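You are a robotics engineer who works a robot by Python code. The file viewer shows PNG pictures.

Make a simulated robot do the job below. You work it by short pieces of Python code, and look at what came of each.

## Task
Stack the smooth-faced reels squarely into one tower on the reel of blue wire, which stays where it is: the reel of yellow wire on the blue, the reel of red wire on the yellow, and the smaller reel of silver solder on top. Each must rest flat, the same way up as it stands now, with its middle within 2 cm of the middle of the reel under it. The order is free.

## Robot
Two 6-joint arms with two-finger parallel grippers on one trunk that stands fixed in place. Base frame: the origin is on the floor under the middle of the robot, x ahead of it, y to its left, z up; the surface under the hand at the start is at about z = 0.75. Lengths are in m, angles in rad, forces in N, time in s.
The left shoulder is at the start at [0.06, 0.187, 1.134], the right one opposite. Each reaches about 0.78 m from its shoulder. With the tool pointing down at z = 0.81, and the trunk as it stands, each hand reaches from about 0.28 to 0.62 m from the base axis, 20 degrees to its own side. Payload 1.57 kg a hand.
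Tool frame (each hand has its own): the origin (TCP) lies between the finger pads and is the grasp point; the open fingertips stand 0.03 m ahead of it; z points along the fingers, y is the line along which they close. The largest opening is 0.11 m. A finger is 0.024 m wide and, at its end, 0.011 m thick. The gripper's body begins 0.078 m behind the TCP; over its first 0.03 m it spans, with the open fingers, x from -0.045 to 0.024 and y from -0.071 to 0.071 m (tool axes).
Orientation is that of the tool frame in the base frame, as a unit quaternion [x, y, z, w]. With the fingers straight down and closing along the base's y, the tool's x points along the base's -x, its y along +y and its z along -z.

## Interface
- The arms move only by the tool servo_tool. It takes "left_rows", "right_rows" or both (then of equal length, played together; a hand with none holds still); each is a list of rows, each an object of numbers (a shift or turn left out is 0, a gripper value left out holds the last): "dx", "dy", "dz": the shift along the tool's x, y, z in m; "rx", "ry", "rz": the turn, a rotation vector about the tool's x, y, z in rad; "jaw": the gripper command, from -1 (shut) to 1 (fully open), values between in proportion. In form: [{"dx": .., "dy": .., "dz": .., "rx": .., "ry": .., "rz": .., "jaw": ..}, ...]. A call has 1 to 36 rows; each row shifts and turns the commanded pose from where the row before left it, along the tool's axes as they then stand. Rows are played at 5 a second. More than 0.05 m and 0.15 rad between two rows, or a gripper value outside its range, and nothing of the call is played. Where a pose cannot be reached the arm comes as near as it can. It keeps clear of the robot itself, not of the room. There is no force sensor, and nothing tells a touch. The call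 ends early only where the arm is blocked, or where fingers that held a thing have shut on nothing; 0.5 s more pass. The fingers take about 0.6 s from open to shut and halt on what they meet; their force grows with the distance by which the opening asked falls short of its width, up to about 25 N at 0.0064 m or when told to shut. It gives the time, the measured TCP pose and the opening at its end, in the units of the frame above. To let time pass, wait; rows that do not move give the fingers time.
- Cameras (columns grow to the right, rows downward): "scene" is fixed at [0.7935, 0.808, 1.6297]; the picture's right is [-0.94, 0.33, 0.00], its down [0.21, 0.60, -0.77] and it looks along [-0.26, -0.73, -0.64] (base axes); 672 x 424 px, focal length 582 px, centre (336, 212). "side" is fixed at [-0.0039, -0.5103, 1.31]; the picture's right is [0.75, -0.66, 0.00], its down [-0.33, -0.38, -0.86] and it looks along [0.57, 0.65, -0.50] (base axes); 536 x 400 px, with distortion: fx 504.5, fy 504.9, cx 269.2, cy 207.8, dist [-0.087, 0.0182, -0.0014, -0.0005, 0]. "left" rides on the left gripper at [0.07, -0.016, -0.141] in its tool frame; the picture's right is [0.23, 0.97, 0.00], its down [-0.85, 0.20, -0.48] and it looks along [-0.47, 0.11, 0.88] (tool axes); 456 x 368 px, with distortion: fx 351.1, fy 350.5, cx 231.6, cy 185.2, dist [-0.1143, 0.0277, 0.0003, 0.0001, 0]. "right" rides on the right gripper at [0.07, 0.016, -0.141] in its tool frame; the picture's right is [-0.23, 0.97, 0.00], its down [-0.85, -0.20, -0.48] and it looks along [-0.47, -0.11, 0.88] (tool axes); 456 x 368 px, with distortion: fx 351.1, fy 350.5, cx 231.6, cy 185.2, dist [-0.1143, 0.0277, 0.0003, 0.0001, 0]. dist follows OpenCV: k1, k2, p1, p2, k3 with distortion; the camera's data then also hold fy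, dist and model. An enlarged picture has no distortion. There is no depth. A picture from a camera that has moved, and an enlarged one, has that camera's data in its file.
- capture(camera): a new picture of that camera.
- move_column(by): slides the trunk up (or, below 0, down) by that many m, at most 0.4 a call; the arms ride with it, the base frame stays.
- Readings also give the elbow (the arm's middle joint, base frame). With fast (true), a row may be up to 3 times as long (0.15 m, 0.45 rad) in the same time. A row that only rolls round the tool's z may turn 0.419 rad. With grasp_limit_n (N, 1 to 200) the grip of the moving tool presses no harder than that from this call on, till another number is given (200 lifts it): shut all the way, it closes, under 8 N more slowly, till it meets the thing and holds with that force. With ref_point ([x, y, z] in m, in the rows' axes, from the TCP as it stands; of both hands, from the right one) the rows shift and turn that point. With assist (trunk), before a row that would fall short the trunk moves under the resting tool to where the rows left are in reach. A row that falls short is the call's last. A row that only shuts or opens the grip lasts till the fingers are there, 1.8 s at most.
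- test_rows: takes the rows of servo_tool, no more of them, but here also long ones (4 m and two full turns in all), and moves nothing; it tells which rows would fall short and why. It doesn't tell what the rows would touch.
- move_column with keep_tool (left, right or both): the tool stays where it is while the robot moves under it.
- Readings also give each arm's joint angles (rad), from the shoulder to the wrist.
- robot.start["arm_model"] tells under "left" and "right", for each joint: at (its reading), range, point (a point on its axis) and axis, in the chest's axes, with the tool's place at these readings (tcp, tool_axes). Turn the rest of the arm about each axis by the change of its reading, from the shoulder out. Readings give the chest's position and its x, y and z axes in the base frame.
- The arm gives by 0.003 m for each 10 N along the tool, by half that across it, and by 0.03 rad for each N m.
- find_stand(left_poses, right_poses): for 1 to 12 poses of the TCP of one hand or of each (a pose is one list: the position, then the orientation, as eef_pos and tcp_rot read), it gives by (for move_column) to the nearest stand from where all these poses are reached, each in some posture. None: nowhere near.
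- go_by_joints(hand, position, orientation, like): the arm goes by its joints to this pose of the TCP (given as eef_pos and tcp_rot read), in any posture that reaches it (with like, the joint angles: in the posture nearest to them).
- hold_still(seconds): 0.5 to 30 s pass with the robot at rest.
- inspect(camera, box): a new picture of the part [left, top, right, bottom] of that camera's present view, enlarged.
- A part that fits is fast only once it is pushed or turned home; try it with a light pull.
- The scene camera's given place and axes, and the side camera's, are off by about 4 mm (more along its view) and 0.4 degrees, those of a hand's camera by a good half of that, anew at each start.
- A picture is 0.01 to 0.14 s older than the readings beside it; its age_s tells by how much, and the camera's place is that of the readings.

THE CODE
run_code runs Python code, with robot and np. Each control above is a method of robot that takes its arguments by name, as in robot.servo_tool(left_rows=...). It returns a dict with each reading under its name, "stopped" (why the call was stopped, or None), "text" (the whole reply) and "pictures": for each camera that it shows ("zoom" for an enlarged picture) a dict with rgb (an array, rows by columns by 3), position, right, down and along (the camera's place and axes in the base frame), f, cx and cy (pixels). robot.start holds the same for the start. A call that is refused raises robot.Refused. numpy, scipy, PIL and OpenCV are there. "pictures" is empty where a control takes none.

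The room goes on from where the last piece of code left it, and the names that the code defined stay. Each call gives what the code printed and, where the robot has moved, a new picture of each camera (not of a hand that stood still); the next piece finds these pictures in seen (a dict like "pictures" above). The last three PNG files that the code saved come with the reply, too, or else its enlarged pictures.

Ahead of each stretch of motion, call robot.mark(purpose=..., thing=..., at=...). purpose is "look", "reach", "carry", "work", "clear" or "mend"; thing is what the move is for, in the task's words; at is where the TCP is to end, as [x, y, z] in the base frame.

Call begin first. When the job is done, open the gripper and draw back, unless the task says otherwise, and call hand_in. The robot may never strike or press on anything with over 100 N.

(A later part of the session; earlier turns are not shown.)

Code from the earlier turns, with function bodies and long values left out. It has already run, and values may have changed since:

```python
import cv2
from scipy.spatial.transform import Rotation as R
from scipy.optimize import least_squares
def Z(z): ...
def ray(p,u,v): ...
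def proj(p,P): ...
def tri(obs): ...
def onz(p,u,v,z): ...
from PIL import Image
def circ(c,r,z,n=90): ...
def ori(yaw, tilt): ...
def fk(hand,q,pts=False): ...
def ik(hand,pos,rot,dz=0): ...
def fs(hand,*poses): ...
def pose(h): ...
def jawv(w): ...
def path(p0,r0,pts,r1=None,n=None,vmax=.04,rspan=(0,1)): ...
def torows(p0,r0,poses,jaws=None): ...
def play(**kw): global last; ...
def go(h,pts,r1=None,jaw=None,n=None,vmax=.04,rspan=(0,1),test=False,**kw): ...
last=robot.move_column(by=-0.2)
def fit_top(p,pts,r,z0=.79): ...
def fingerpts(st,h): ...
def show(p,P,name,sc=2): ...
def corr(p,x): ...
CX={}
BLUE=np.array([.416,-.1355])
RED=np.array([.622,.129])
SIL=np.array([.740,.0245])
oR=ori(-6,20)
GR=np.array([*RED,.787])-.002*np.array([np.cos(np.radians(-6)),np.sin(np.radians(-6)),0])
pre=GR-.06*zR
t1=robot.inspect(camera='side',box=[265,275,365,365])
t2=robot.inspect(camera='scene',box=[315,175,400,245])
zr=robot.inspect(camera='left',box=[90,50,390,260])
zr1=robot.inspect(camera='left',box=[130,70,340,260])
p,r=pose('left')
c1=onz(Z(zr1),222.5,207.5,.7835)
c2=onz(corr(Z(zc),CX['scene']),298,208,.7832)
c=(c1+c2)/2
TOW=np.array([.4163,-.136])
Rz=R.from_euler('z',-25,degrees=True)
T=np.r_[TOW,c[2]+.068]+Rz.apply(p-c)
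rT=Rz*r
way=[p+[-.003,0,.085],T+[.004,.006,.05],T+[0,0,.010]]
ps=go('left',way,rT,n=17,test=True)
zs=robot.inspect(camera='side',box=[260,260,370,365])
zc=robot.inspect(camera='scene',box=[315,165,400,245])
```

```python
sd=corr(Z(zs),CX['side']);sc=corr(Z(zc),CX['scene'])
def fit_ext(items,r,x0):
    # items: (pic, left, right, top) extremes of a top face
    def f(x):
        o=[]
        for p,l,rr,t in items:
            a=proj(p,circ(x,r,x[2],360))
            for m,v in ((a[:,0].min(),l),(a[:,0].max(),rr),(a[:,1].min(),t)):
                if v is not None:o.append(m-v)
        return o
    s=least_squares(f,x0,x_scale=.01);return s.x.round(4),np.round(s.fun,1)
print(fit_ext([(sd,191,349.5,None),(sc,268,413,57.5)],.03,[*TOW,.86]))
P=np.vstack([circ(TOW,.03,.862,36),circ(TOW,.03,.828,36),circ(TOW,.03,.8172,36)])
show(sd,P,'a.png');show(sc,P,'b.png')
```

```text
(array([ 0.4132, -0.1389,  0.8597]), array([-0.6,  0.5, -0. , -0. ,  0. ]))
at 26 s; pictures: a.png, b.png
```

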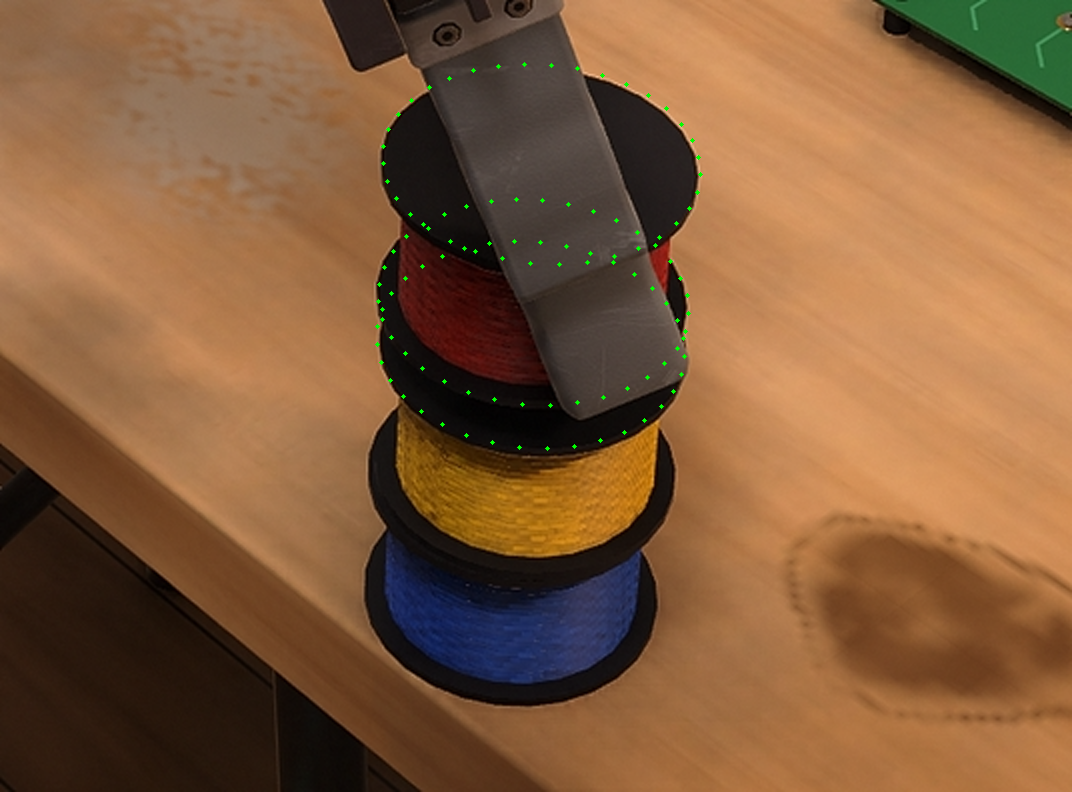

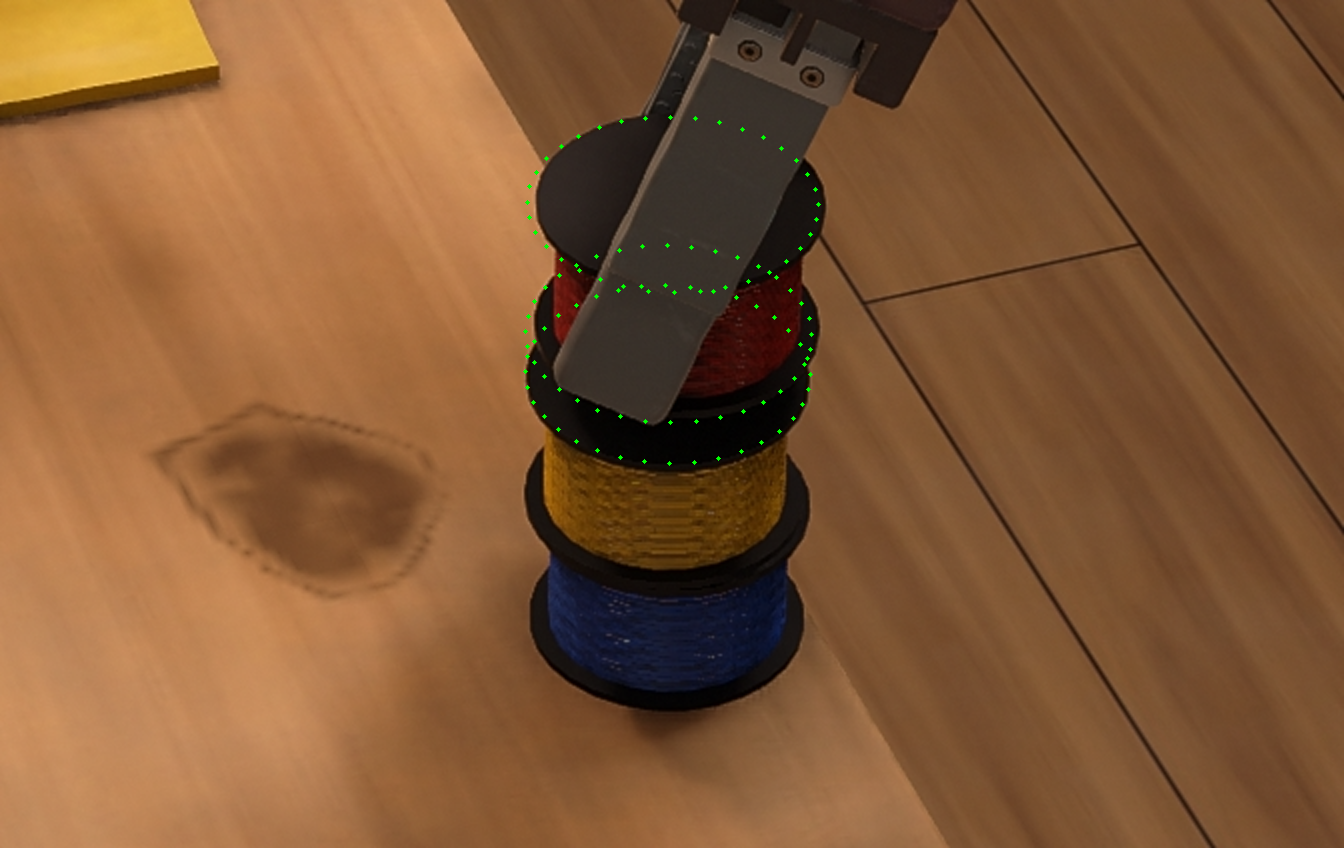

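```python
p,r=pose('left')
go('left',[p+[.0018,.0016,-.004],p+[.0018,.0016,-.011]],r,n=4)
zr3=robot.inspect(camera='left',box=[130,20,340,230])
zs=robot.inspect(camera='side',box=[260,260,370,365])
zc=robot.inspect(camera='scene',box=[315,165,400,245])
```

```text
clock: 27.4
left_eef_pos: [0.417, -0.1362, 0.8546]
left_tcp_rot: [0.262, 0.95, -0.047, 0.164]
left_opening: 0.0588
left_joint angles: [-0.775, 0.478, 0.0, 1.576, -0.112, 0.754, 0.305]
left_elbow: [0.178, 0.0726, 1.1705]
right_eef_pos: [0.4295, -0.3585, 0.9006]
right_tcp_rot: [0.001, 1.0, -0.001, 0.0]
right_opening: 0.0902
right_joint angles: [0.433, 0.45, 0.0, 1.379, -0.002, 1.309, -0.431]
right_elbow: [0.2006, -0.2503, 1.1789]
left joints allow a turn about the tool's z of: [3.316, -2.618]
trunk travel left (down, up): [-0.462, 0.528]
chest position: [0.0009, -0.0018, 0.9336]
chest axes: [[1.0, 0.0, -0.0011], [0.0, 1.0, 0.0013], [0.0011, -0.0013, 1.0]]
at 27 s; pictures: scene, left, side, 080_zoom.png, 081_zoom.png, 082_zoom.png
```

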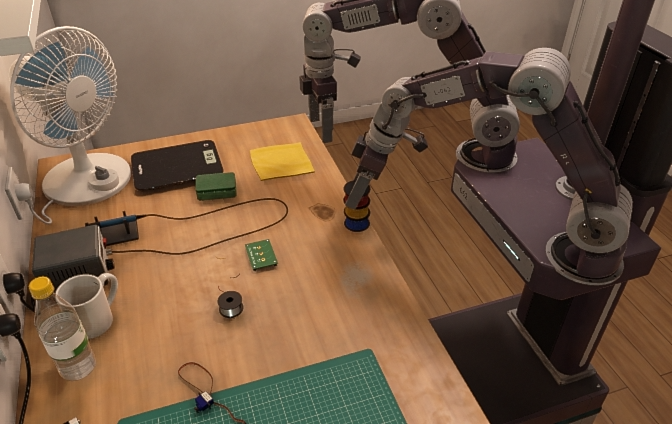

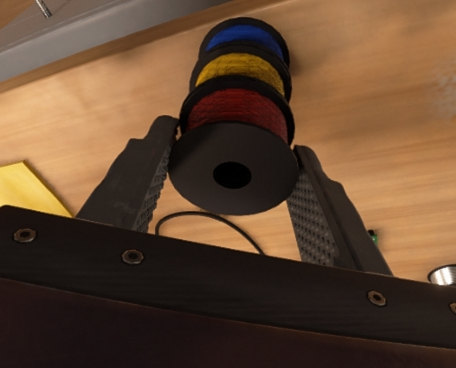

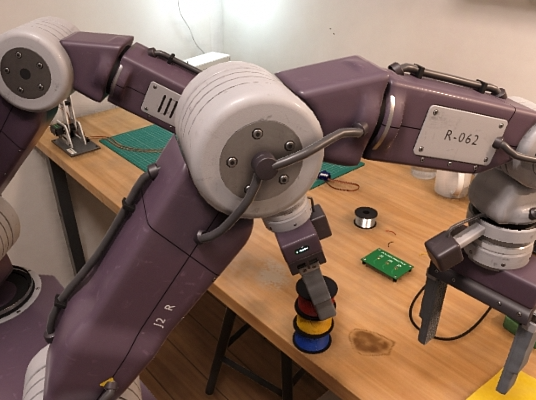

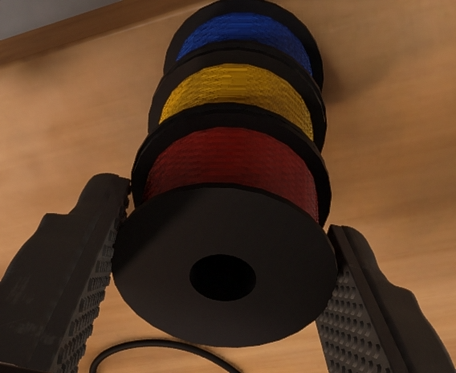

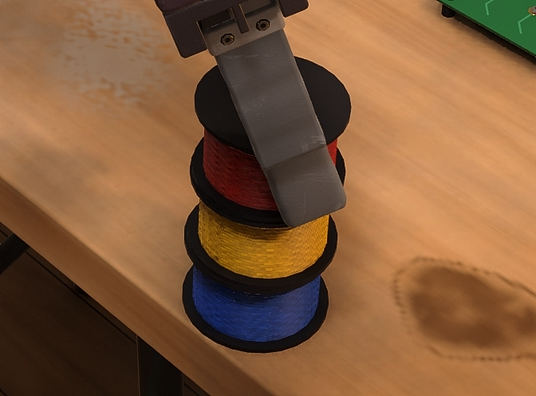

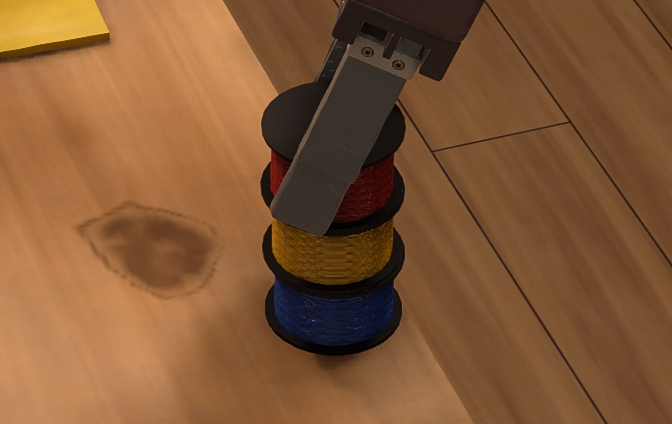

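```python
p,r=pose('left')
def handpts(p,r):
    w=.045
    g=[[x,s*y,z] for x in(-.012,0,.012) for s in(-1,1) for y in (w,w+.015) for z in np.linspace(-.078,.03,8)]
    b=[[x,y,z] for x in np.linspace(-.05,.03,4) for y in np.linspace(-.075,.075,7) for z in(-.078,-.11,-.14)]
    c=[[x,y,z] for x in(.045,.075,.105) for y in(-.045,-.016,.015) for z in(-.125,-.15,-.185)]
    wr=[[.05*np.cos(a),.05*np.sin(a),z] for a in np.linspace(0,6.28,9) for z in(-.17,-.21,-.25,-.29)]
    return [p+r.apply(np.array(k)) for k in (g,b,c,wr)]
def dtow(P,top=.852):
    dr=np.maximum(np.hypot(*(P[:,:2]-TOW).T)-.03,0);dz=np.maximum(P[:,2]-top,0);return np.hypot(dr,dz).min()
def plan(t):
    oS=ori(-13.5,t);h=np.array([np.cos(np.radians(-13.5)),np.sin(np.radians(-13.5)),0])
    GS=np.r_[SIL,.7845]-.009*h
    preS=GS-.04*h+[0,0,.042]
    ps=path(p,r,[p+[0,0,.05],p+[0,0,.075],[.52,-.07,.935],[.64,.033,.88],preS],oS,n=18,rspan=(.12,.95))
    return oS,GS,preS,ps
for t in (40,42,44,46):
    oS,GS,preS,ps=plan(t)
    full=ps+path(preS,oS,[GS],n=3)+path(GS,oS,[GS+[-.006,0,.03]],n=2)
    print(t,robot.test_rows(left_rows=torows(p,r,full))['text'],ik('left',GS,oS,-.2))
oS,GS,preS,ps=plan(44)
for q,o in ps: print(q.round(3),[round(dtow(k),3) for k in handpts(q,o)],ik('left',q,o,-.2)[0])
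print([k[:,2].min().round(3) for k in handpts(GS,oS)])
for yaw in (-42,-36,-30):
    for z in (.92,.90,.886): print(yaw,z,ik('left',[.41,-.131,z],ori(yaw,44),-.2))
```

```text
40 every row is in reach (array([-0.23,  1.23,  0.57,  0.  ,  0.64, -0.  ]), np.float64(0.0))
42 every row is in reach (array([-0.23,  1.18,  0.7 ,  0.  ,  0.52, -0.  ]), np.float64(0.0))
44 every row is in reach (array([-0.23,  1.15,  0.8 ,  0.  ,  0.43, -0.  ]), np.float64(0.0))
46 every row is in reach (array([-0.23,  1.12,  0.88,  0.  ,  0.34, -0.01]), np.float64(0.0))
[ 0.417 -0.136  0.858] [np.float64(0.015), np.float64(0.074), np.float64(0.122), np.float64(0.167)] [-0.77  0.48  1.56 -0.11  0.77  0.3 ]
[ 0.417 -0.136  0.869] [np.float64(0.015), np.float64(0.084), np.float64(0.132), np.float64(0.176)] [-0.77  0.47  1.54 -0.1   0.8   0.3 ]
[ 0.417 -0.136  0.886] [np.float64(0.015), np.float64(0.1), np.float64(0.147), np.float64(0.192)] [-0.77  0.45  1.5  -0.1   0.86  0.29]
[ 0.417 -0.136  0.908] [np.float64(0.028), np.float64(0.122), np.float64(0.168), np.float64(0.212)] [-0.78  0.43  1.44 -0.1   0.93  0.28]
[ 0.428 -0.129  0.927] [np.float64(0.042), np.float64(0.138), np.float64(0.181), np.float64(0.226)] [-0.75  0.41  1.41 -0.11  0.96  0.29]
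[ 0.453 -0.113  0.931] [np.float64(0.047), np.float64(0.139), np.float64(0.177), np.float64(0.226)] [-0.7   0.42  1.4  -0.11  0.93  0.25]
[ 0.48  -0.095  0.933] [np.float64(0.049), np.float64(0.137), np.float64(0.168), np.float64(0.222)] [-0.63  0.43  1.39 -0.11  0.88  0.22]
[ 0.508 -0.076  0.93 ] [np.float64(0.061), np.float64(0.132), np.float64(0.157), np.float64(0.216)] [-0.57  0.44  1.39 -0.1   0.82  0.18]
[ 0.536 -0.055  0.924] [np.float64(0.084), np.float64(0.124), np.float64(0.147), np.float64(0.209)] [-0.5   0.47  1.4  -0.09  0.74  0.14]
[ 0.562 -0.034  0.915] [np.float64(0.11), np.float64(0.121), np.float64(0.14), np.float64(0.203)] [-0.43  0.5   1.4  -0.08  0.66  0.11]
[ 0.587 -0.013  0.904] [np.float64(0.134), np.float64(0.126), np.float64(0.138), np.float64(0.2)] [-0.38  0.54  1.41 -0.06  0.58  0.07]
[0.611 0.005 0.891] [np.float64(0.155), np.float64(0.135), np.float64(0.14), np.float64(0.198)] [-0.33  0.59  1.39 -0.04  0.5   0.04]
[0.634 0.019 0.877] [np.float64(0.171), np.float64(0.147), np.float64(0.144), np.float64(0.197)] [-0.29  0.65  1.37 -0.02  0.43  0.01]
[0.653 0.027 0.862] [np.float64(0.183), np.float64(0.158), np.float64(0.15), np.float64(0.195)] [-0.26  0.72  1.33 -0.01  0.37  0.01]
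[0.67  0.033 0.848] [np.float64(0.193), np.float64(0.163), np.float64(0.155), np.float64(0.194)] [-0.25  0.78  1.29 -0.01  0.32  0.02]
[0.682 0.035 0.837] [np.float64(0.202), np.float64(0.166), np.float64(0.159), np.float64(0.195)] [-0.24  0.83  1.24 -0.01  0.31  0.01]
[0.69  0.036 0.829] [np.float64(0.208), np.float64(0.169), np.float64(0.161), np.float64(0.197)] [-0.24  0.87  1.19  0.    0.31 -0.  ]
[0.692 0.036 0.826] [np.float64(0.21), np.float64(0.17), np.float64(0.162), np.float64(0.197)] [-0.23  0.89  1.17  0.01  0.32 -0.01]
[np.float64(0.755), np.float64(0.82), np.float64(0.801), np.float64(0.872)]
-42 0.92 (array([-0.74,  0.16,  2.02, -0.02,  0.2 ,  0.03]), np.float64(0.0))
-42 0.9 (array([-0.74,  0.19,  2.06, -0.04,  0.12,  0.05]), np.float64(0.0))
-42 0.886 (array([-0.74,  0.22,  2.09, -0.08,  0.06,  0.08]), np.float64(0.0))
-36 0.92 (array([-0.8 ,  0.16,  2.01, -0.53,  0.24,  0.64]), np.float64(0.0))
-36 0.9 (array([-0.8 ,  0.2 ,  2.06, -0.75,  0.17,  0.86]), np.float64(0.0))
-36 0.886 (array([-0.8 ,  0.22,  2.08, -1.01,  0.14,  1.13]), np.float64(0.0))
-30 0.92 (array([-0.85,  0.18,  2.  , -0.79,  0.32,  1.01]), np.float64(0.0))
-30 0.9 (array([-0.85,  0.21,  2.04, -0.99,  0.27,  1.21]), np.float64(0.0))
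-30 0.886 (array([-0.85,  0.24,  2.06, -1.16,  0.25,  1.39]), np.float64(0.0))
at 27 s; pictures: scene, side
```

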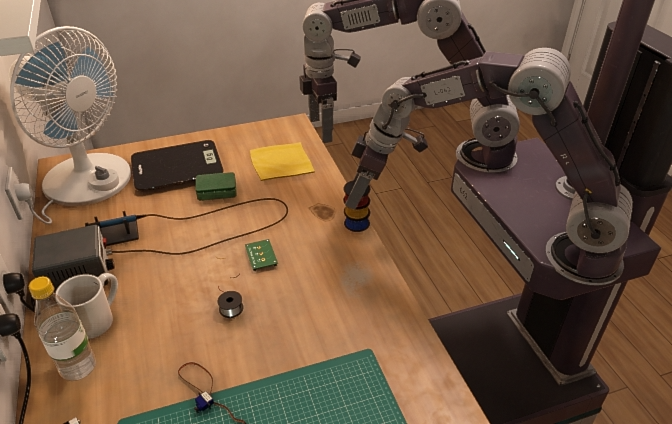

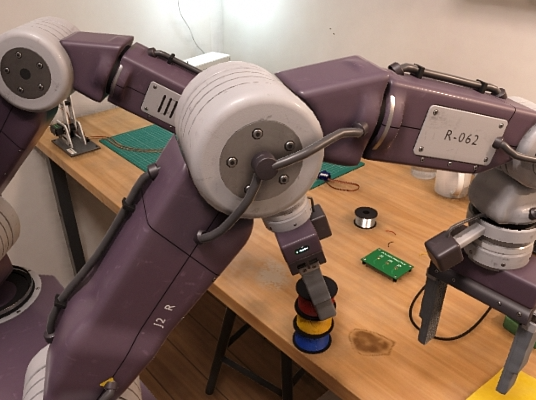

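```python
p,r=pose('left')
oS,GS,preS,_=plan(41)
up=p+[.008,-.003,.058]
robot.mark(purpose='clear',thing='reel of red wire',at=list(map(float,up)))
play(left_rows=[{'jaw':jawv(.09)}]+torows(p,r,path(p,r,[p+[0,0,.035],up],r,n=4)))
if last['stopped'] is None and last['left_eef_pos'][2]>.905:
    robot.mark(purpose='reach',thing='reel of silver solder',at=list(map(float,GS)))
    go('left',[[.52,-.07,.925],[.645,.036,.876],preS],oS,jaw=.08,n=14,rspan=(0,.95))
    zr=robot.inspect(camera='left',box=[90,50,390,260])
    show(Z(zr),np.vstack([fingerpts(last,'left'),circ(SIL,.024,.7755,36),[[*SIL,.7755]]]),'a.png')
    t1=robot.inspect(camera='side',box=[260,260,370,365])
    t2=robot.inspect(camera='scene',box=[315,165,400,245])
    P=np.vstack([circ(TOW,.03,.8512,36),[[*TOW,.8512]]])
    show(corr(Z(t1),CX['side']),P,'b.png');show(corr(Z(t2),CX['scene']),P,'c.png')
```

```text
clock: 29.2
left_eef_pos: [0.4264, -0.1387, 0.9131]
left_tcp_rot: [0.261, 0.95, -0.047, 0.163]
left_opening: 0.0898
left_joint angles: [-0.763, 0.461, 0.0, 1.368, -0.087, 0.979, 0.262]
left_elbow: [0.1747, 0.0824, 1.1759]
right_eef_pos: [0.4296, -0.3585, 0.9005]
right_tcp_rot: [0.001, 1.0, -0.001, 0.0]
right_opening: 0.0902
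right_joint angles: [0.433, 0.45, 0.0, 1.379, -0.002, 1.309, -0.431]
right_elbow: [0.2016, -0.2526, 1.1748]
left joints allow a turn about the tool's z of: [3.142, -2.618]
trunk travel left (down, up): [-0.462, 0.528]
chest position: [0.0009, -0.0018, 0.9336]
chest axes: [[1.0, 0.0, -0.0012], [0.0, 1.0, 0.0013], [0.0012, -0.0013, 1.0]]
clock: 32.3
left_eef_pos: [0.6912, 0.0372, 0.8293]
left_tcp_rot: [0.111, 0.93, -0.042, 0.349]
left_opening: 0.0805
left_joint angles: [-0.23, 0.897, 0.0, 1.096, 0.009, 0.429, -0.012]
left_elbow: [0.2967, 0.1313, 1.0851]
right_eef_pos: [0.4296, -0.3583, 0.9006]
right_tcp_rot: [0.001, 1.0, -0.001, 0.001]
right_opening: 0.0902
right_joint angles: [0.435, 0.447, 0.0, 1.382, -0.002, 1.307, -0.433]
right_elbow: [0.2013, -0.2518, 1.1772]
left joints allow a turn about the tool's z of: [2.967, -2.967]
trunk travel left (down, up): [-0.462, 0.528]
chest position: [0.0022, -0.0014, 0.9338]
chest axes: [[1.0, 0.0, -0.002], [0.0, 1.0, 0.0008], [0.002, -0.0008, 1.0]]
at 32 s; pictures: scene, left, side, a.png, b.png, c.png
```

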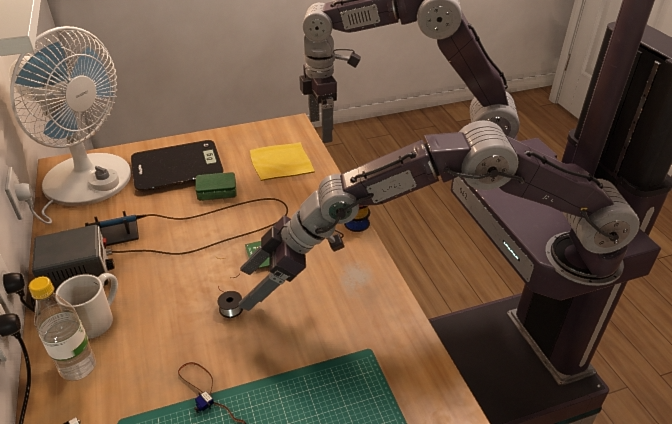

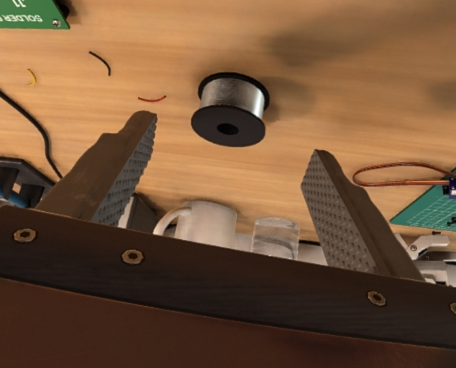

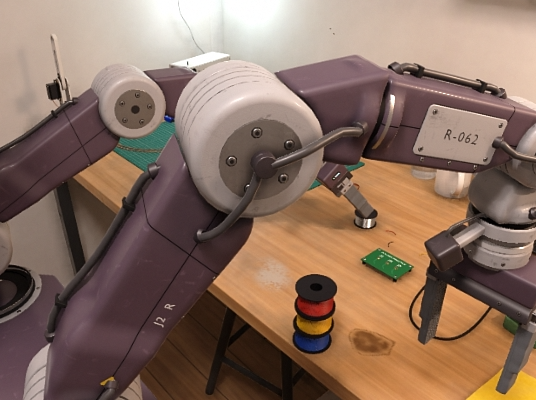

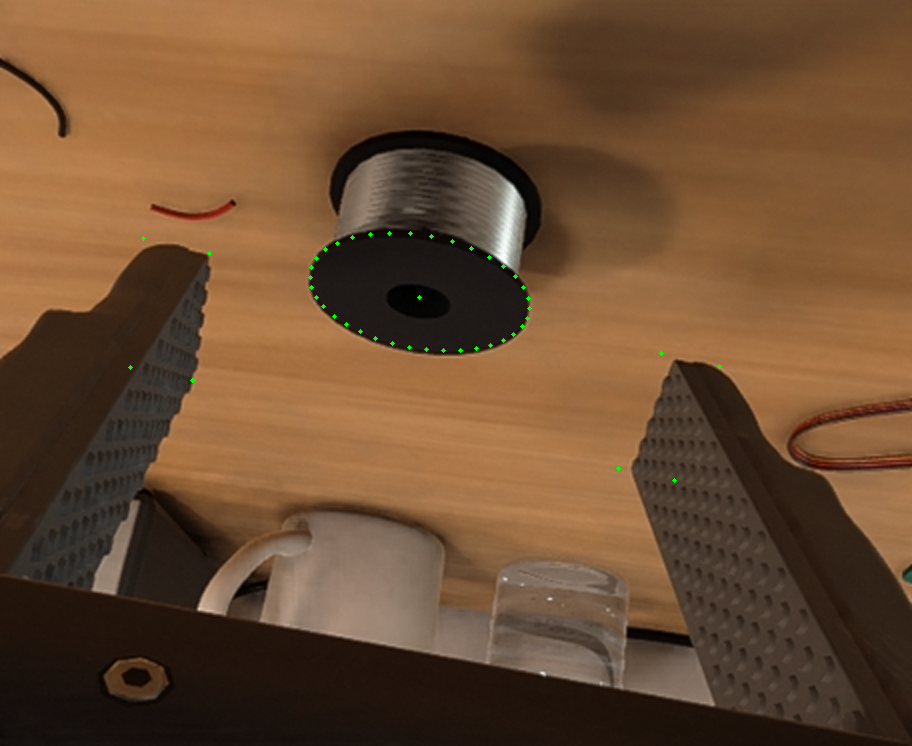

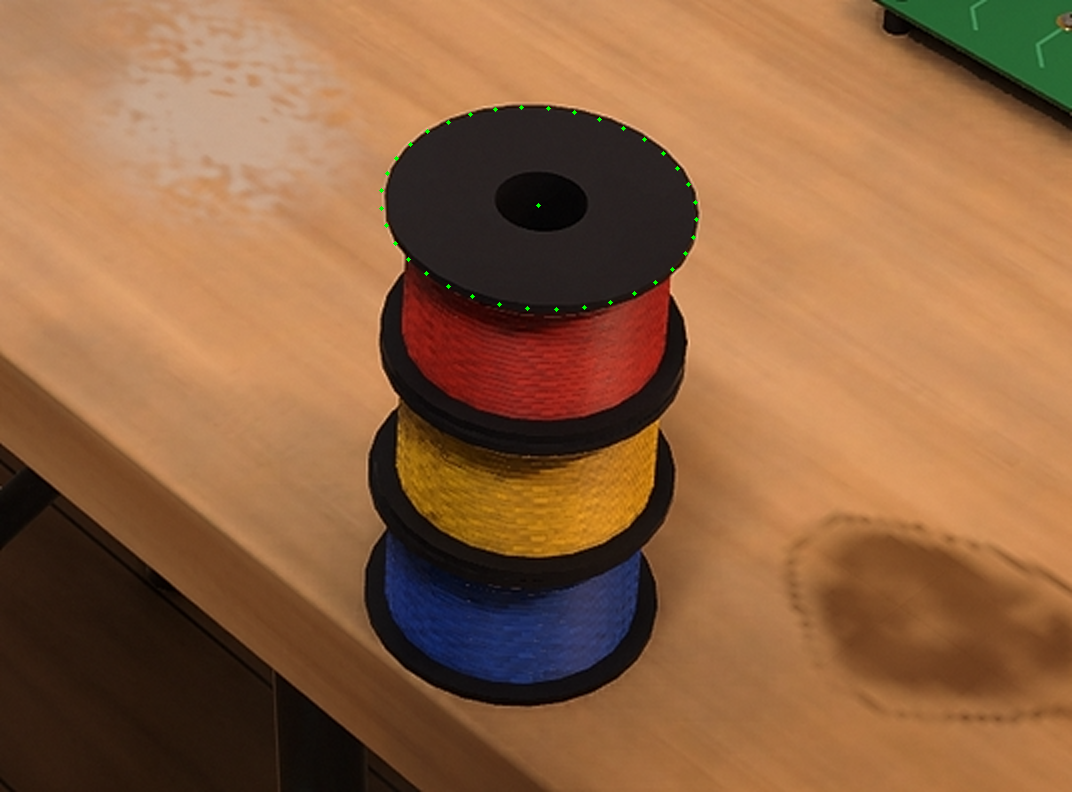

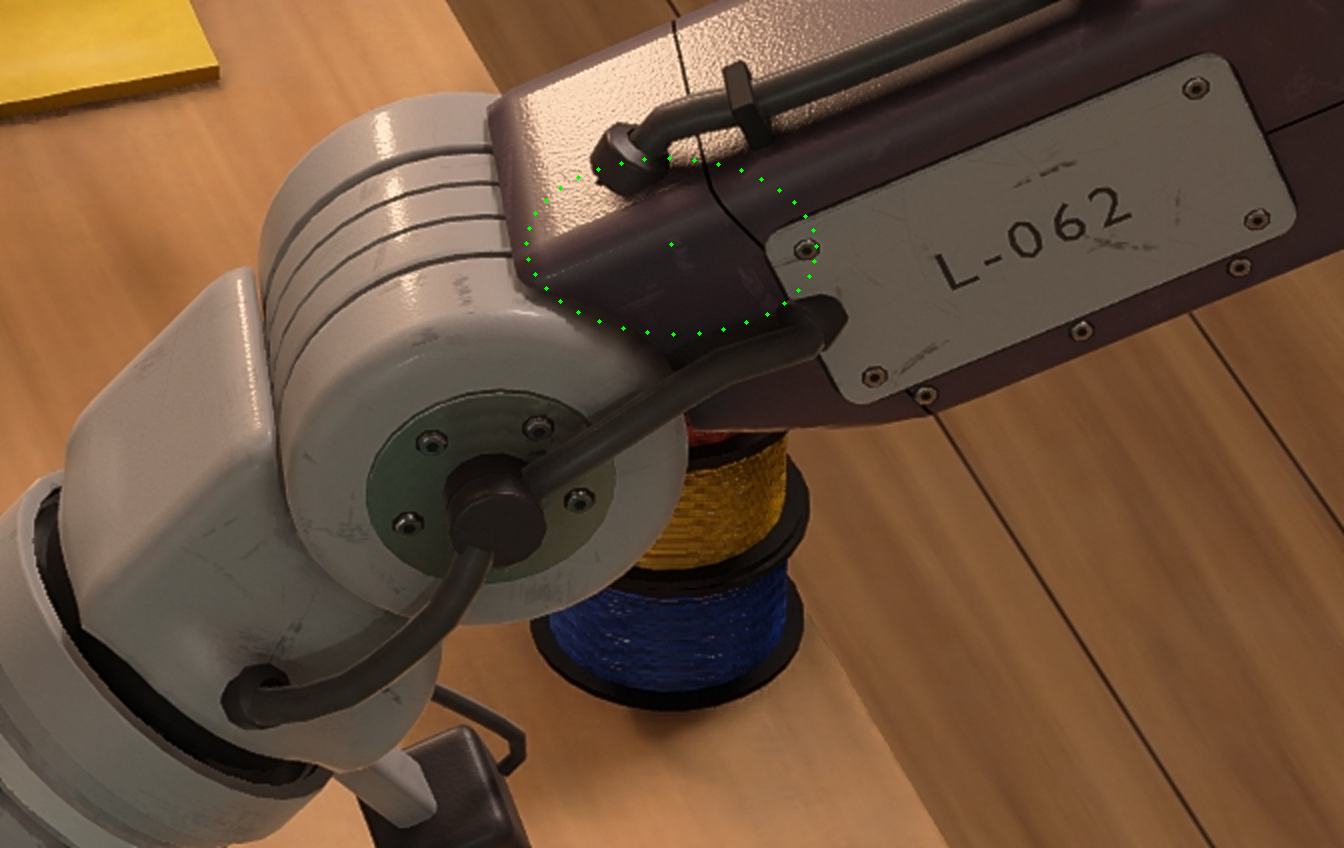

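```python
go('left',[GS+[0,-.001,.0015]],oS,n=5)
p,r=pose('left')
if np.linalg.norm(p-GS)<.005:
    play(left_rows=[{'jaw':-1}],grasp_limit_n=15)
stS=last
zr1=robot.inspect(camera='left',box=[130,70,340,260])
zc=robot.inspect(camera='scene',box=[195,260,285,335])
zs=robot.inspect(camera='side',box=[320,180,410,250])
```

```text
clock: 33.8
left_eef_pos: [0.7324, 0.0252, 0.7855]
left_tcp_rot: [0.111, 0.93, -0.041, 0.349]
left_opening: 0.0805
left_joint angles: [-0.236, 1.204, 0.0, 0.637, 0.002, 0.579, -0.002]
left_elbow: [0.3319, 0.1221, 1.0032]
right_eef_pos: [0.4294, -0.3584, 0.9007]
right_tcp_rot: [0.001, 1.0, -0.001, 0.001]
right_opening: 0.0902
right_joint angles: [0.435, 0.447, 0.0, 1.384, -0.002, 1.307, -0.433]
right_elbow: [0.2013, -0.2518, 1.1772]
left joints allow a turn about the tool's z of: [2.967, -2.967]
trunk travel left (down, up): [-0.462, 0.528]
chest position: [0.0022, -0.0014, 0.9338]
chest axes: [[1.0, 0.0, -0.0019], [0.0, 1.0, 0.0009], [0.0019, -0.0009, 1.0]]
clock: 35.6
left_eef_pos: [0.7327, 0.0253, 0.785]
left_tcp_rot: [0.111, 0.93, -0.04, 0.349]
left_opening: 0.046
left_joint angles: [-0.236, 1.208, 0.0, 0.632, -0.002, 0.583, 0.0]
left_elbow: [0.3297, 0.1234, 1.0056]
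right_eef_pos: [0.4296, -0.3584, 0.9006]
right_tcp_rot: [0.001, 1.0, -0.001, 0.0]
right_opening: 0.0902
right_joint angles: [0.435, 0.447, 0.0, 1.382, -0.002, 1.307, -0.433]
right_elbow: [0.2013, -0.2518, 1.1772]
left joints allow a turn about the tool's z of: [2.967, -2.967]
trunk travel left (down, up): [-0.462, 0.528]
chest position: [0.0023, -0.0014, 0.9338]
chest axes: [[1.0, 0.0, -0.002], [0.0, 1.0, 0.0009], [0.002, -0.0009, 1.0]]
at 36 s; pictures: scene, left, side, 097_zoom.png, 098_zoom.png, 099_zoom.png
```

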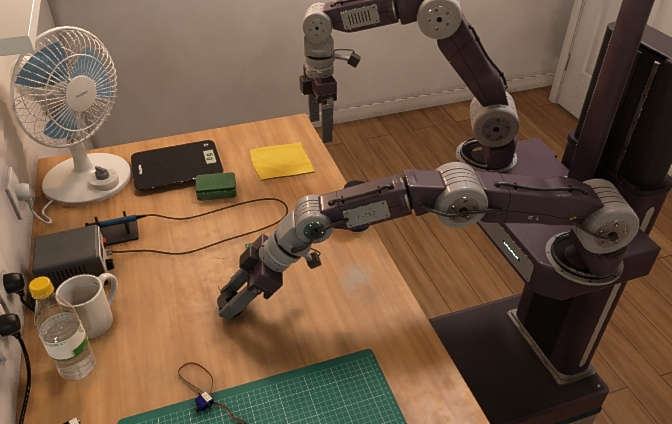

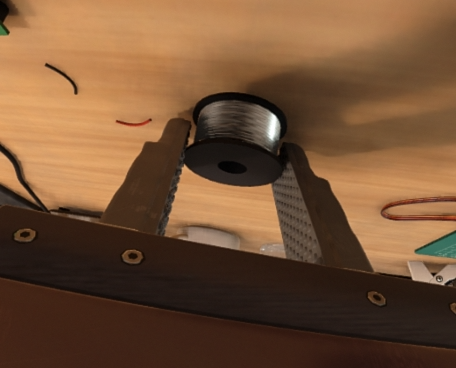

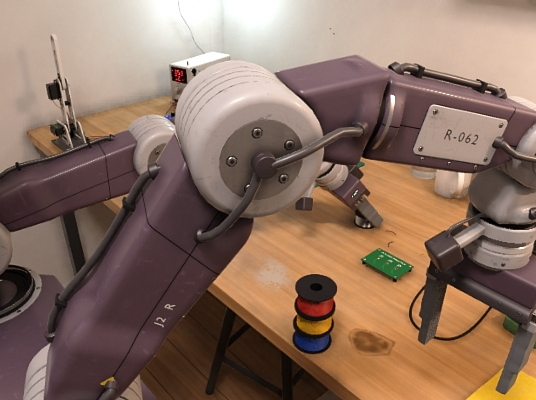

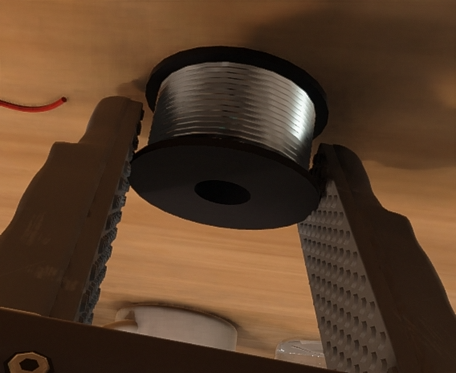

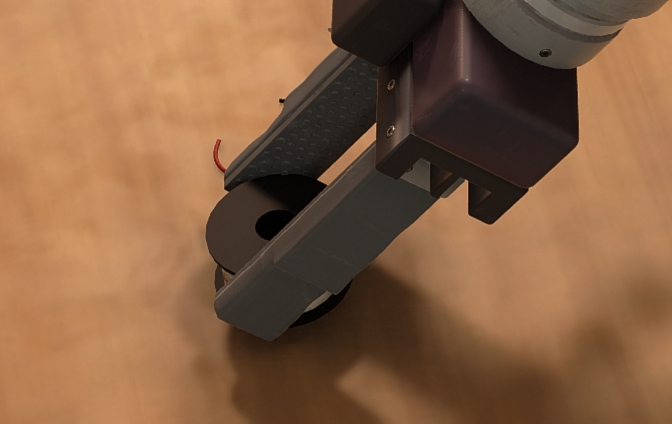

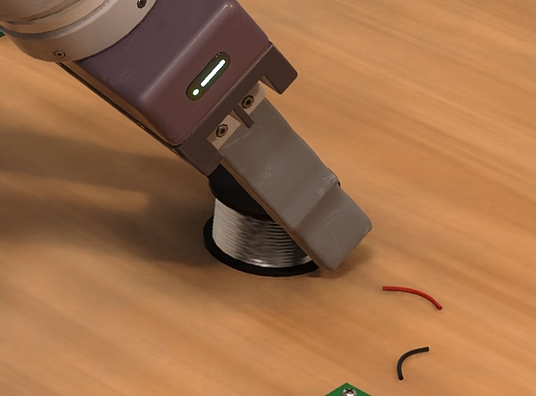

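```python
p,r=pose('left')
c1=onz(Z(zr1),222,192,.7755);c2=onz(corr(Z(zc),CX['scene']),275,225,.7753);print(c1,c2)
c=np.r_[(c1*.3+c2*.7)[:2],.7754]
TOW=np.array([.4168,-.136])
Rz=R.from_euler('z',-28.5,degrees=True)
T=np.r_[TOW,c[2]+.102]+Rz.apply(p-c);rT=Rz*r;print(T)
way=[p+[-.006,.001,.05],[.62,-.01,.905],T+[.006,.002,.052],T+[0,0,.011]]
ps=go('left',way,rT,n=18,test=True)
for q,o in ps: print(q.round(3),[float(round(dtow(k),3)) for k in handpts(q,o)],ik('left',q,o,-.2)[0])
```

```text
[0.74249318 0.02440667 0.7755    ] [0.74111255 0.02386739 0.7753    ]
[ 0.4096493  -0.13067142  0.887     ]
18 every row is in reach
[0.732 0.025 0.789] [0.239, 0.19, 0.169, 0.204] [-0.23  1.21  0.62  0.    0.59 -0.01]
[0.73  0.025 0.799] [0.237, 0.19, 0.17, 0.208] [-0.23  1.18  0.65  0.02  0.6  -0.03]
[0.724 0.024 0.815] [0.232, 0.189, 0.172, 0.213] [-0.23  1.12  0.71  0.05  0.6  -0.07]
[0.713 0.021 0.834] [0.222, 0.185, 0.173, 0.213] [-0.23  1.03  0.82  0.07  0.58 -0.11]
[0.695 0.015 0.854] [0.208, 0.179, 0.168, 0.21] [-0.24  0.92  0.96  0.11  0.55 -0.16]
[0.672 0.008 0.871] [0.191, 0.167, 0.158, 0.207] [-0.26  0.81  1.11  0.14  0.52 -0.2 ]
[ 0.644 -0.003  0.886] [0.172, 0.149, 0.149, 0.202] [-0.28  0.7   1.26  0.17  0.48 -0.24]
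[ 0.615 -0.017  0.898] [0.148, 0.131, 0.141, 0.197] [-0.32  0.59  1.39  0.19  0.45 -0.26]
[ 0.584 -0.032  0.908] [0.122, 0.116, 0.136, 0.194] [-0.36  0.5   1.51  0.19  0.42 -0.27]
[ 0.554 -0.049  0.915] [0.094, 0.109, 0.134, 0.193] [-0.41  0.42  1.61  0.19  0.4  -0.26]
[ 0.524 -0.066  0.921] [0.067, 0.109, 0.137, 0.195] [-0.47  0.35  1.7   0.17  0.38 -0.23]
[ 0.496 -0.082  0.925] [0.049, 0.113, 0.143, 0.198] [-0.53  0.29  1.77  0.13  0.36 -0.18]
[ 0.47  -0.097  0.927] [0.044, 0.117, 0.15, 0.202] [-0.59  0.25  1.83  0.09  0.35 -0.12]
[ 0.446 -0.111  0.926] [0.043, 0.119, 0.156, 0.205] [-0.65  0.21  1.89  0.04  0.33 -0.05]
[ 0.427 -0.121  0.921] [0.038, 0.117, 0.158, 0.204] [-0.7   0.19  1.93 -0.01  0.3   0.01]
[ 0.415 -0.128  0.911] [0.03, 0.11, 0.155, 0.199] [-0.73  0.19  1.98 -0.05  0.26  0.06]
[ 0.41  -0.13   0.902] [0.024, 0.103, 0.149, 0.193] [-0.74  0.2   2.01 -0.05  0.22  0.05]
[ 0.41  -0.131  0.898] [0.021, 0.1, 0.146, 0.191] [-0.74  0.21  2.01 -0.03  0.2   0.04]
at 36 s; pictures: scene, side
```

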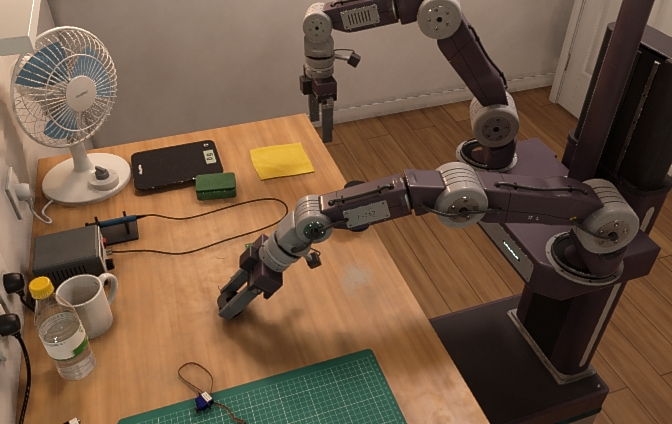

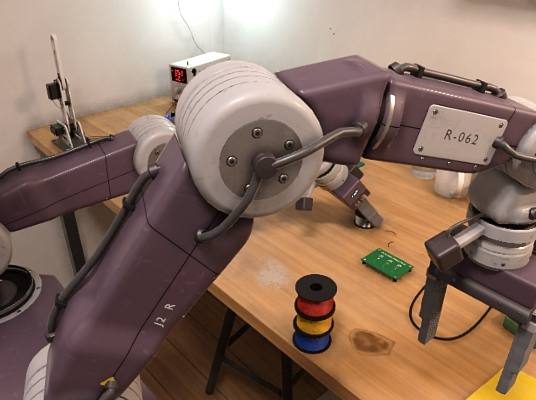

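```python
robot.mark(purpose='carry',thing='reel of silver solder',at=list(map(float,T)))
go('left',way,rT,n=18,rspan=(.1,1))
zr2=robot.inspect(camera='left',box=[130,70,340,260])
zs=robot.inspect(camera='side',box=[260,240,370,360])
zc=robot.inspect(camera='scene',box=[315,155,400,240])
```

```text
clock: 39.6
left_eef_pos: [0.4081, -0.1318, 0.8975]
left_tcp_rot: [0.337, 0.873, -0.124, 0.329]
left_opening: 0.046
left_joint angles: [-0.749, 0.201, 0.0, 2.016, -0.056, 0.204, 0.061]
left_elbow: [0.1243, 0.1265, 1.2053]
right_eef_pos: [0.4309, -0.3588, 0.9013]
right_tcp_rot: [0.001, 1.0, -0.001, 0.0]
right_opening: 0.0902
right_joint angles: [0.433, 0.45, 0.0, 1.379, -0.002, 1.309, -0.431]
right_elbow: [0.1963, -0.2529, 1.1769]
left joints allow a turn about the tool's z of: [3.142, -2.967]
trunk travel left (down, up): [-0.462, 0.528]
chest position: [0.002, -0.0014, 0.933]
chest axes: [[1.0, 0.0, -0.001], [0.0, 1.0, 0.0011], [0.001, -0.0011, 1.0]]
at 40 s; pictures: scene, left, side, 104_zoom.png, 105_zoom.png, 106_zoom.png
```

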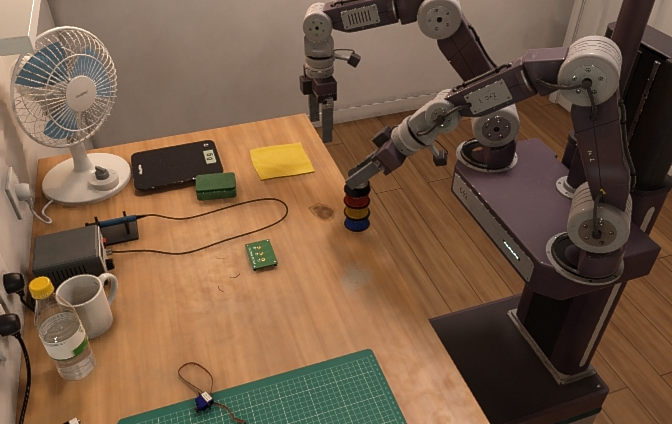

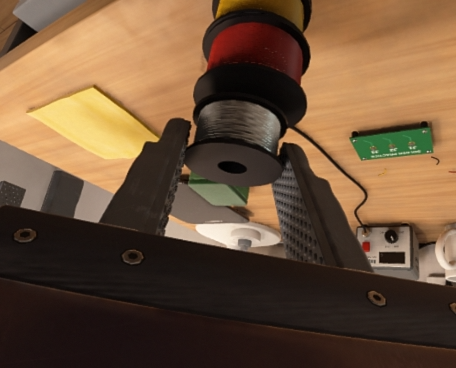

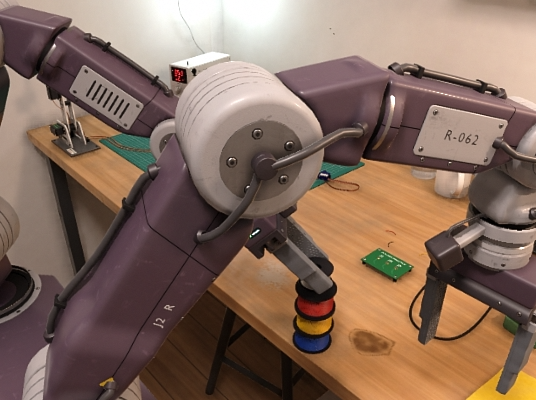

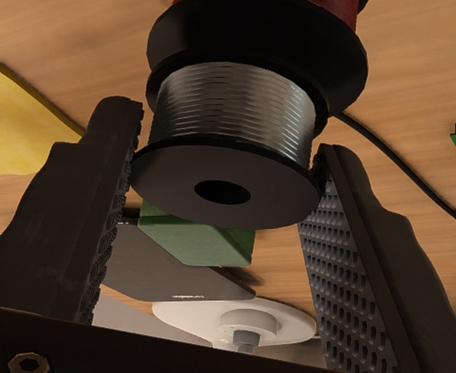

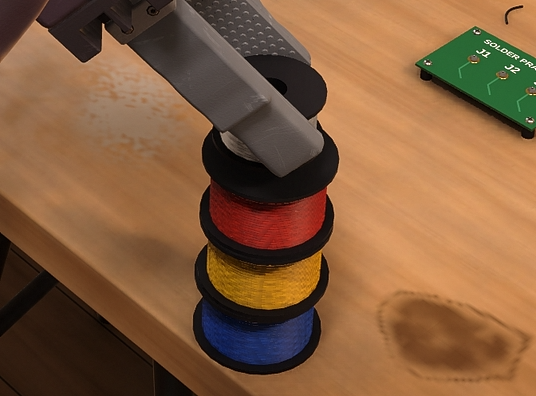

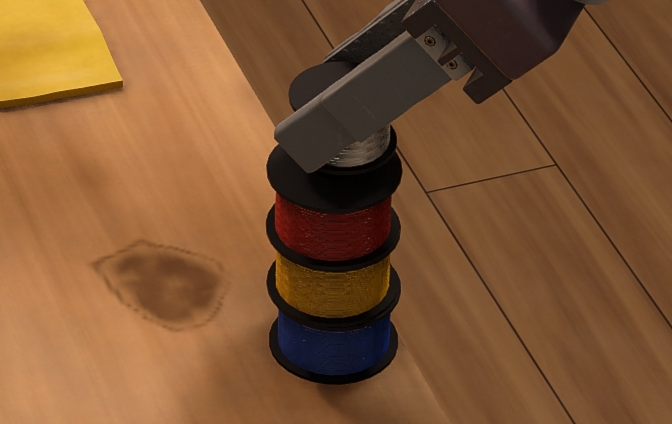

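```python
sd=corr(Z(zs),CX['side']);sc=corr(Z(zc),CX['scene'])
print(fit_ext([(sd,None,327.5,54.5),(sc,289,None,61.5)],.024,[*TOW,.888]))
print(fit_ext([(sd,202,339.5,None),(sc,266,403,None)],.03,[*TOW,.851]))
P=np.vstack([circ(TOW,.024,.888,36),circ(TOW,.024,.862,36),circ(TOW,.03,.8512,36)])
show(sd,P,'a.png');show(sc,P,'b.png');show(Z(zr2),P,'c.png')
```

```text
(array([ 0.4134, -0.1366,  0.8891]), array([-1.1,  0.4, -1.1, -0.5]))
(array([ 0.4166, -0.1367,  0.8513]), array([-0.5,  0.4,  0.4, -0.5]))
at 40 s; pictures: a.png, b.png, c.png
```

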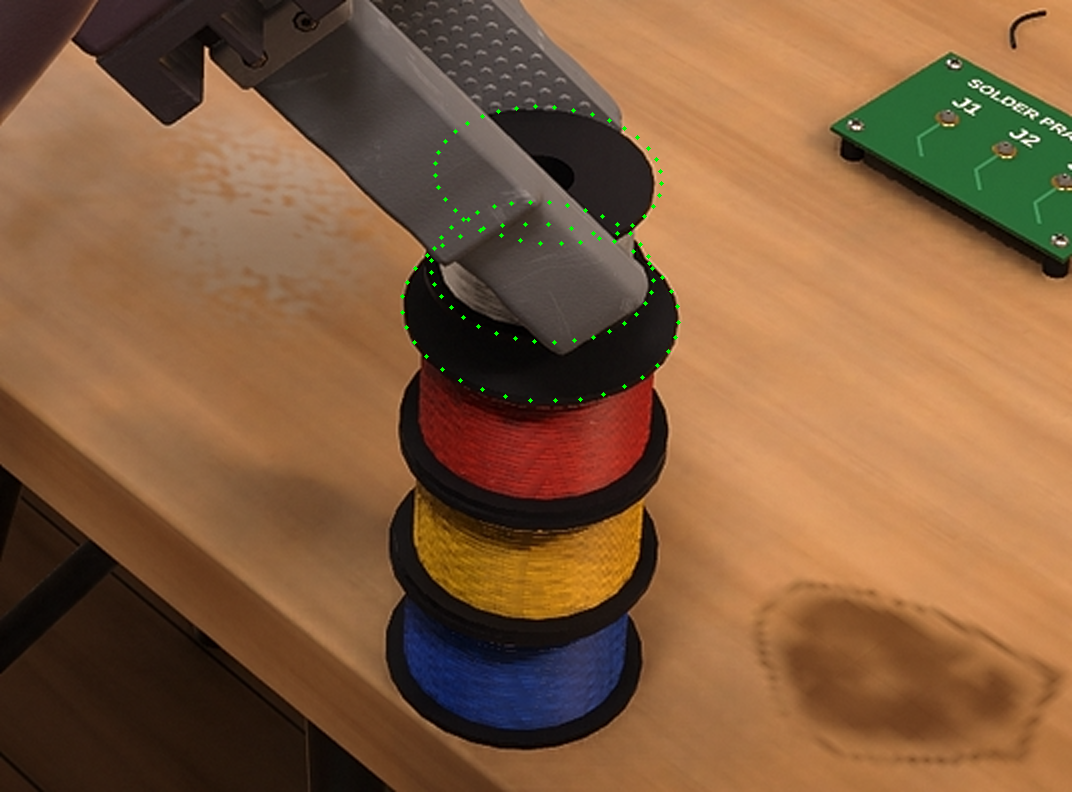

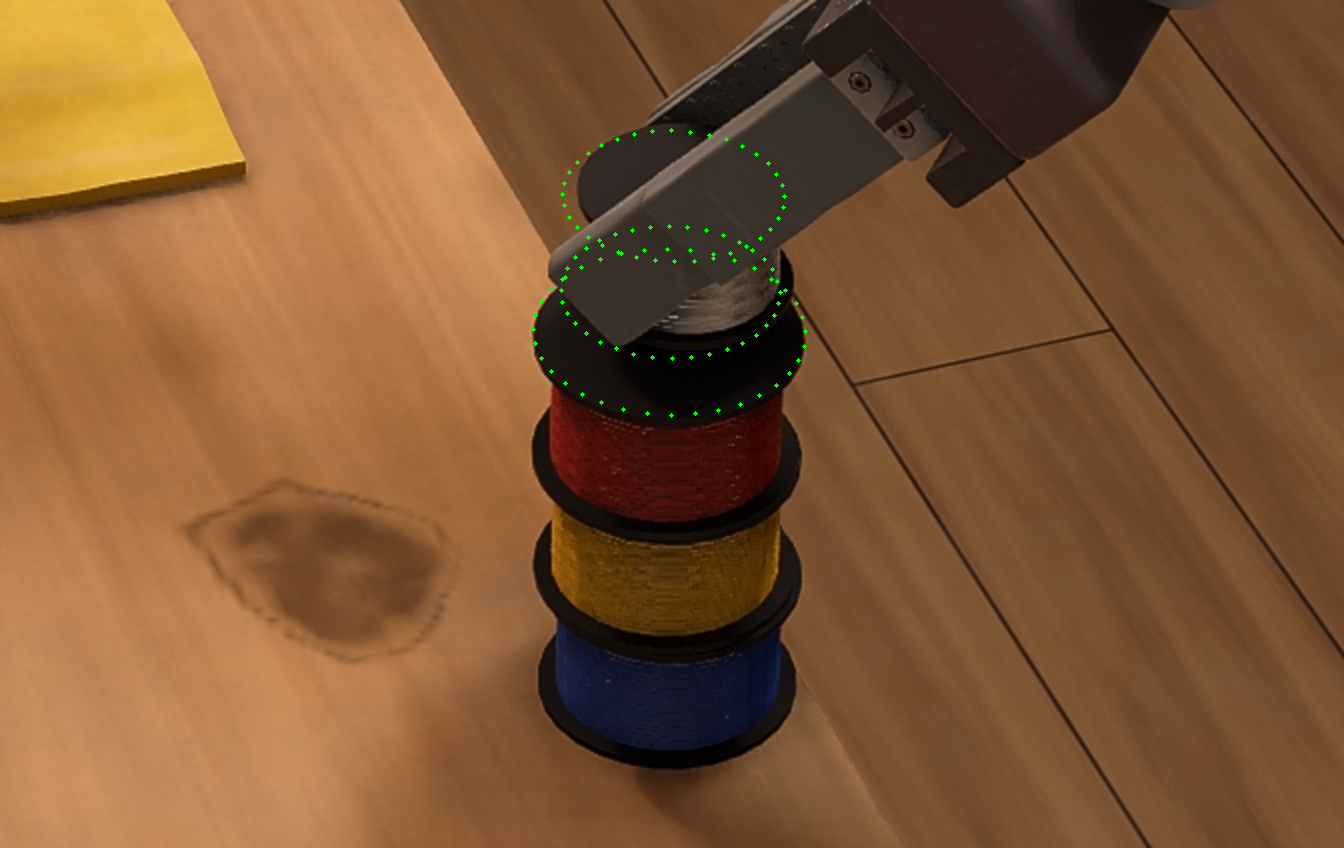

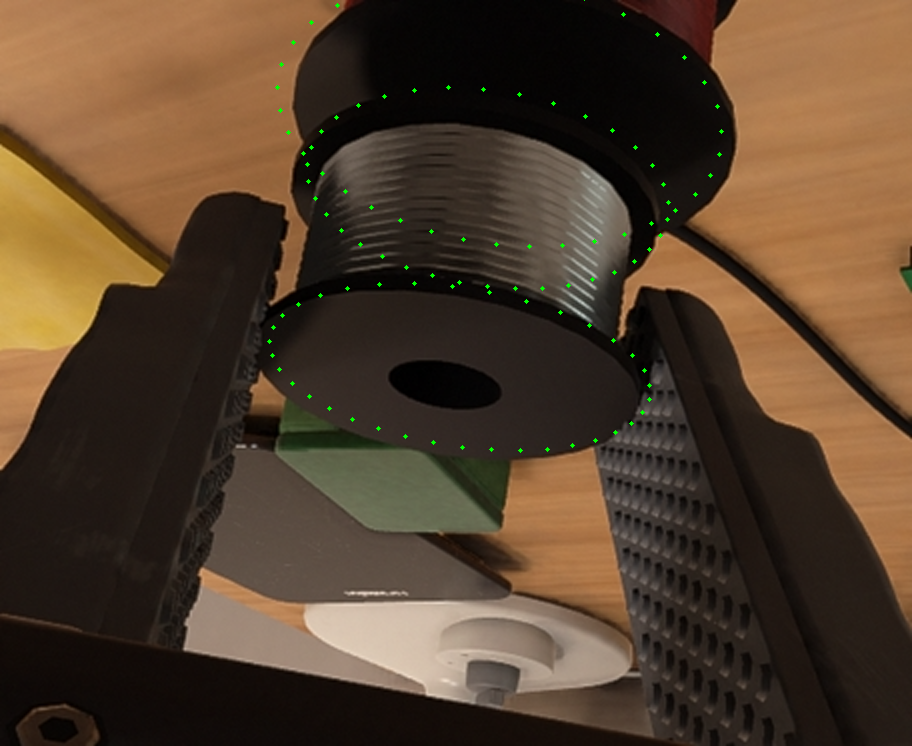

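```python
p,r=pose('left')
go('left',[p+[.0022,.0008,-.004],p+[.0022,.0008,-.0114]],r,n=4)
zr3=robot.inspect(camera='left',box=[130,70,340,260])
zs=robot.inspect(camera='side',box=[275,245,360,320])
zc=robot.inspect(camera='scene',box=[325,160,395,215])
def bright(p,name,g=.55,sc=2):
    im=(255*(p['rgb']/255.)**g).astype(np.uint8);Image.fromarray(cv2.resize(im,None,fx=sc,fy=sc,interpolation=cv2.INTER_CUBIC)).save(name)
bright(Z(zr3),'a.png');bright(Z(zs),'b.png');bright(Z(zc),'c.png')
```

```text
clock: 40.6
left_eef_pos: [0.4097, -0.131, 0.8874]
left_tcp_rot: [0.337, 0.873, -0.124, 0.329]
left_opening: 0.046
left_joint angles: [-0.74, 0.227, 0.0, 2.037, -0.033, 0.159, 0.033]
left_elbow: [0.1328, 0.1206, 1.2053]
right_eef_pos: [0.4309, -0.3587, 0.9013]
right_tcp_rot: [0.001, 1.0, -0.001, 0.0]
right_opening: 0.0902
right_joint angles: [0.433, 0.452, 0.0, 1.379, -0.002, 1.309, -0.431]
right_elbow: [0.1963, -0.2529, 1.1769]
left joints allow a turn about the tool's z of: [3.142, -2.967]
trunk travel left (down, up): [-0.462, 0.528]
chest position: [0.0019, -0.0014, 0.933]
chest axes: [[1.0, 0.0, -0.001], [0.0, 1.0, 0.0011], [0.001, -0.0011, 1.0]]
at 41 s; pictures: scene, left, side, a.png, b.png, c.png
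```

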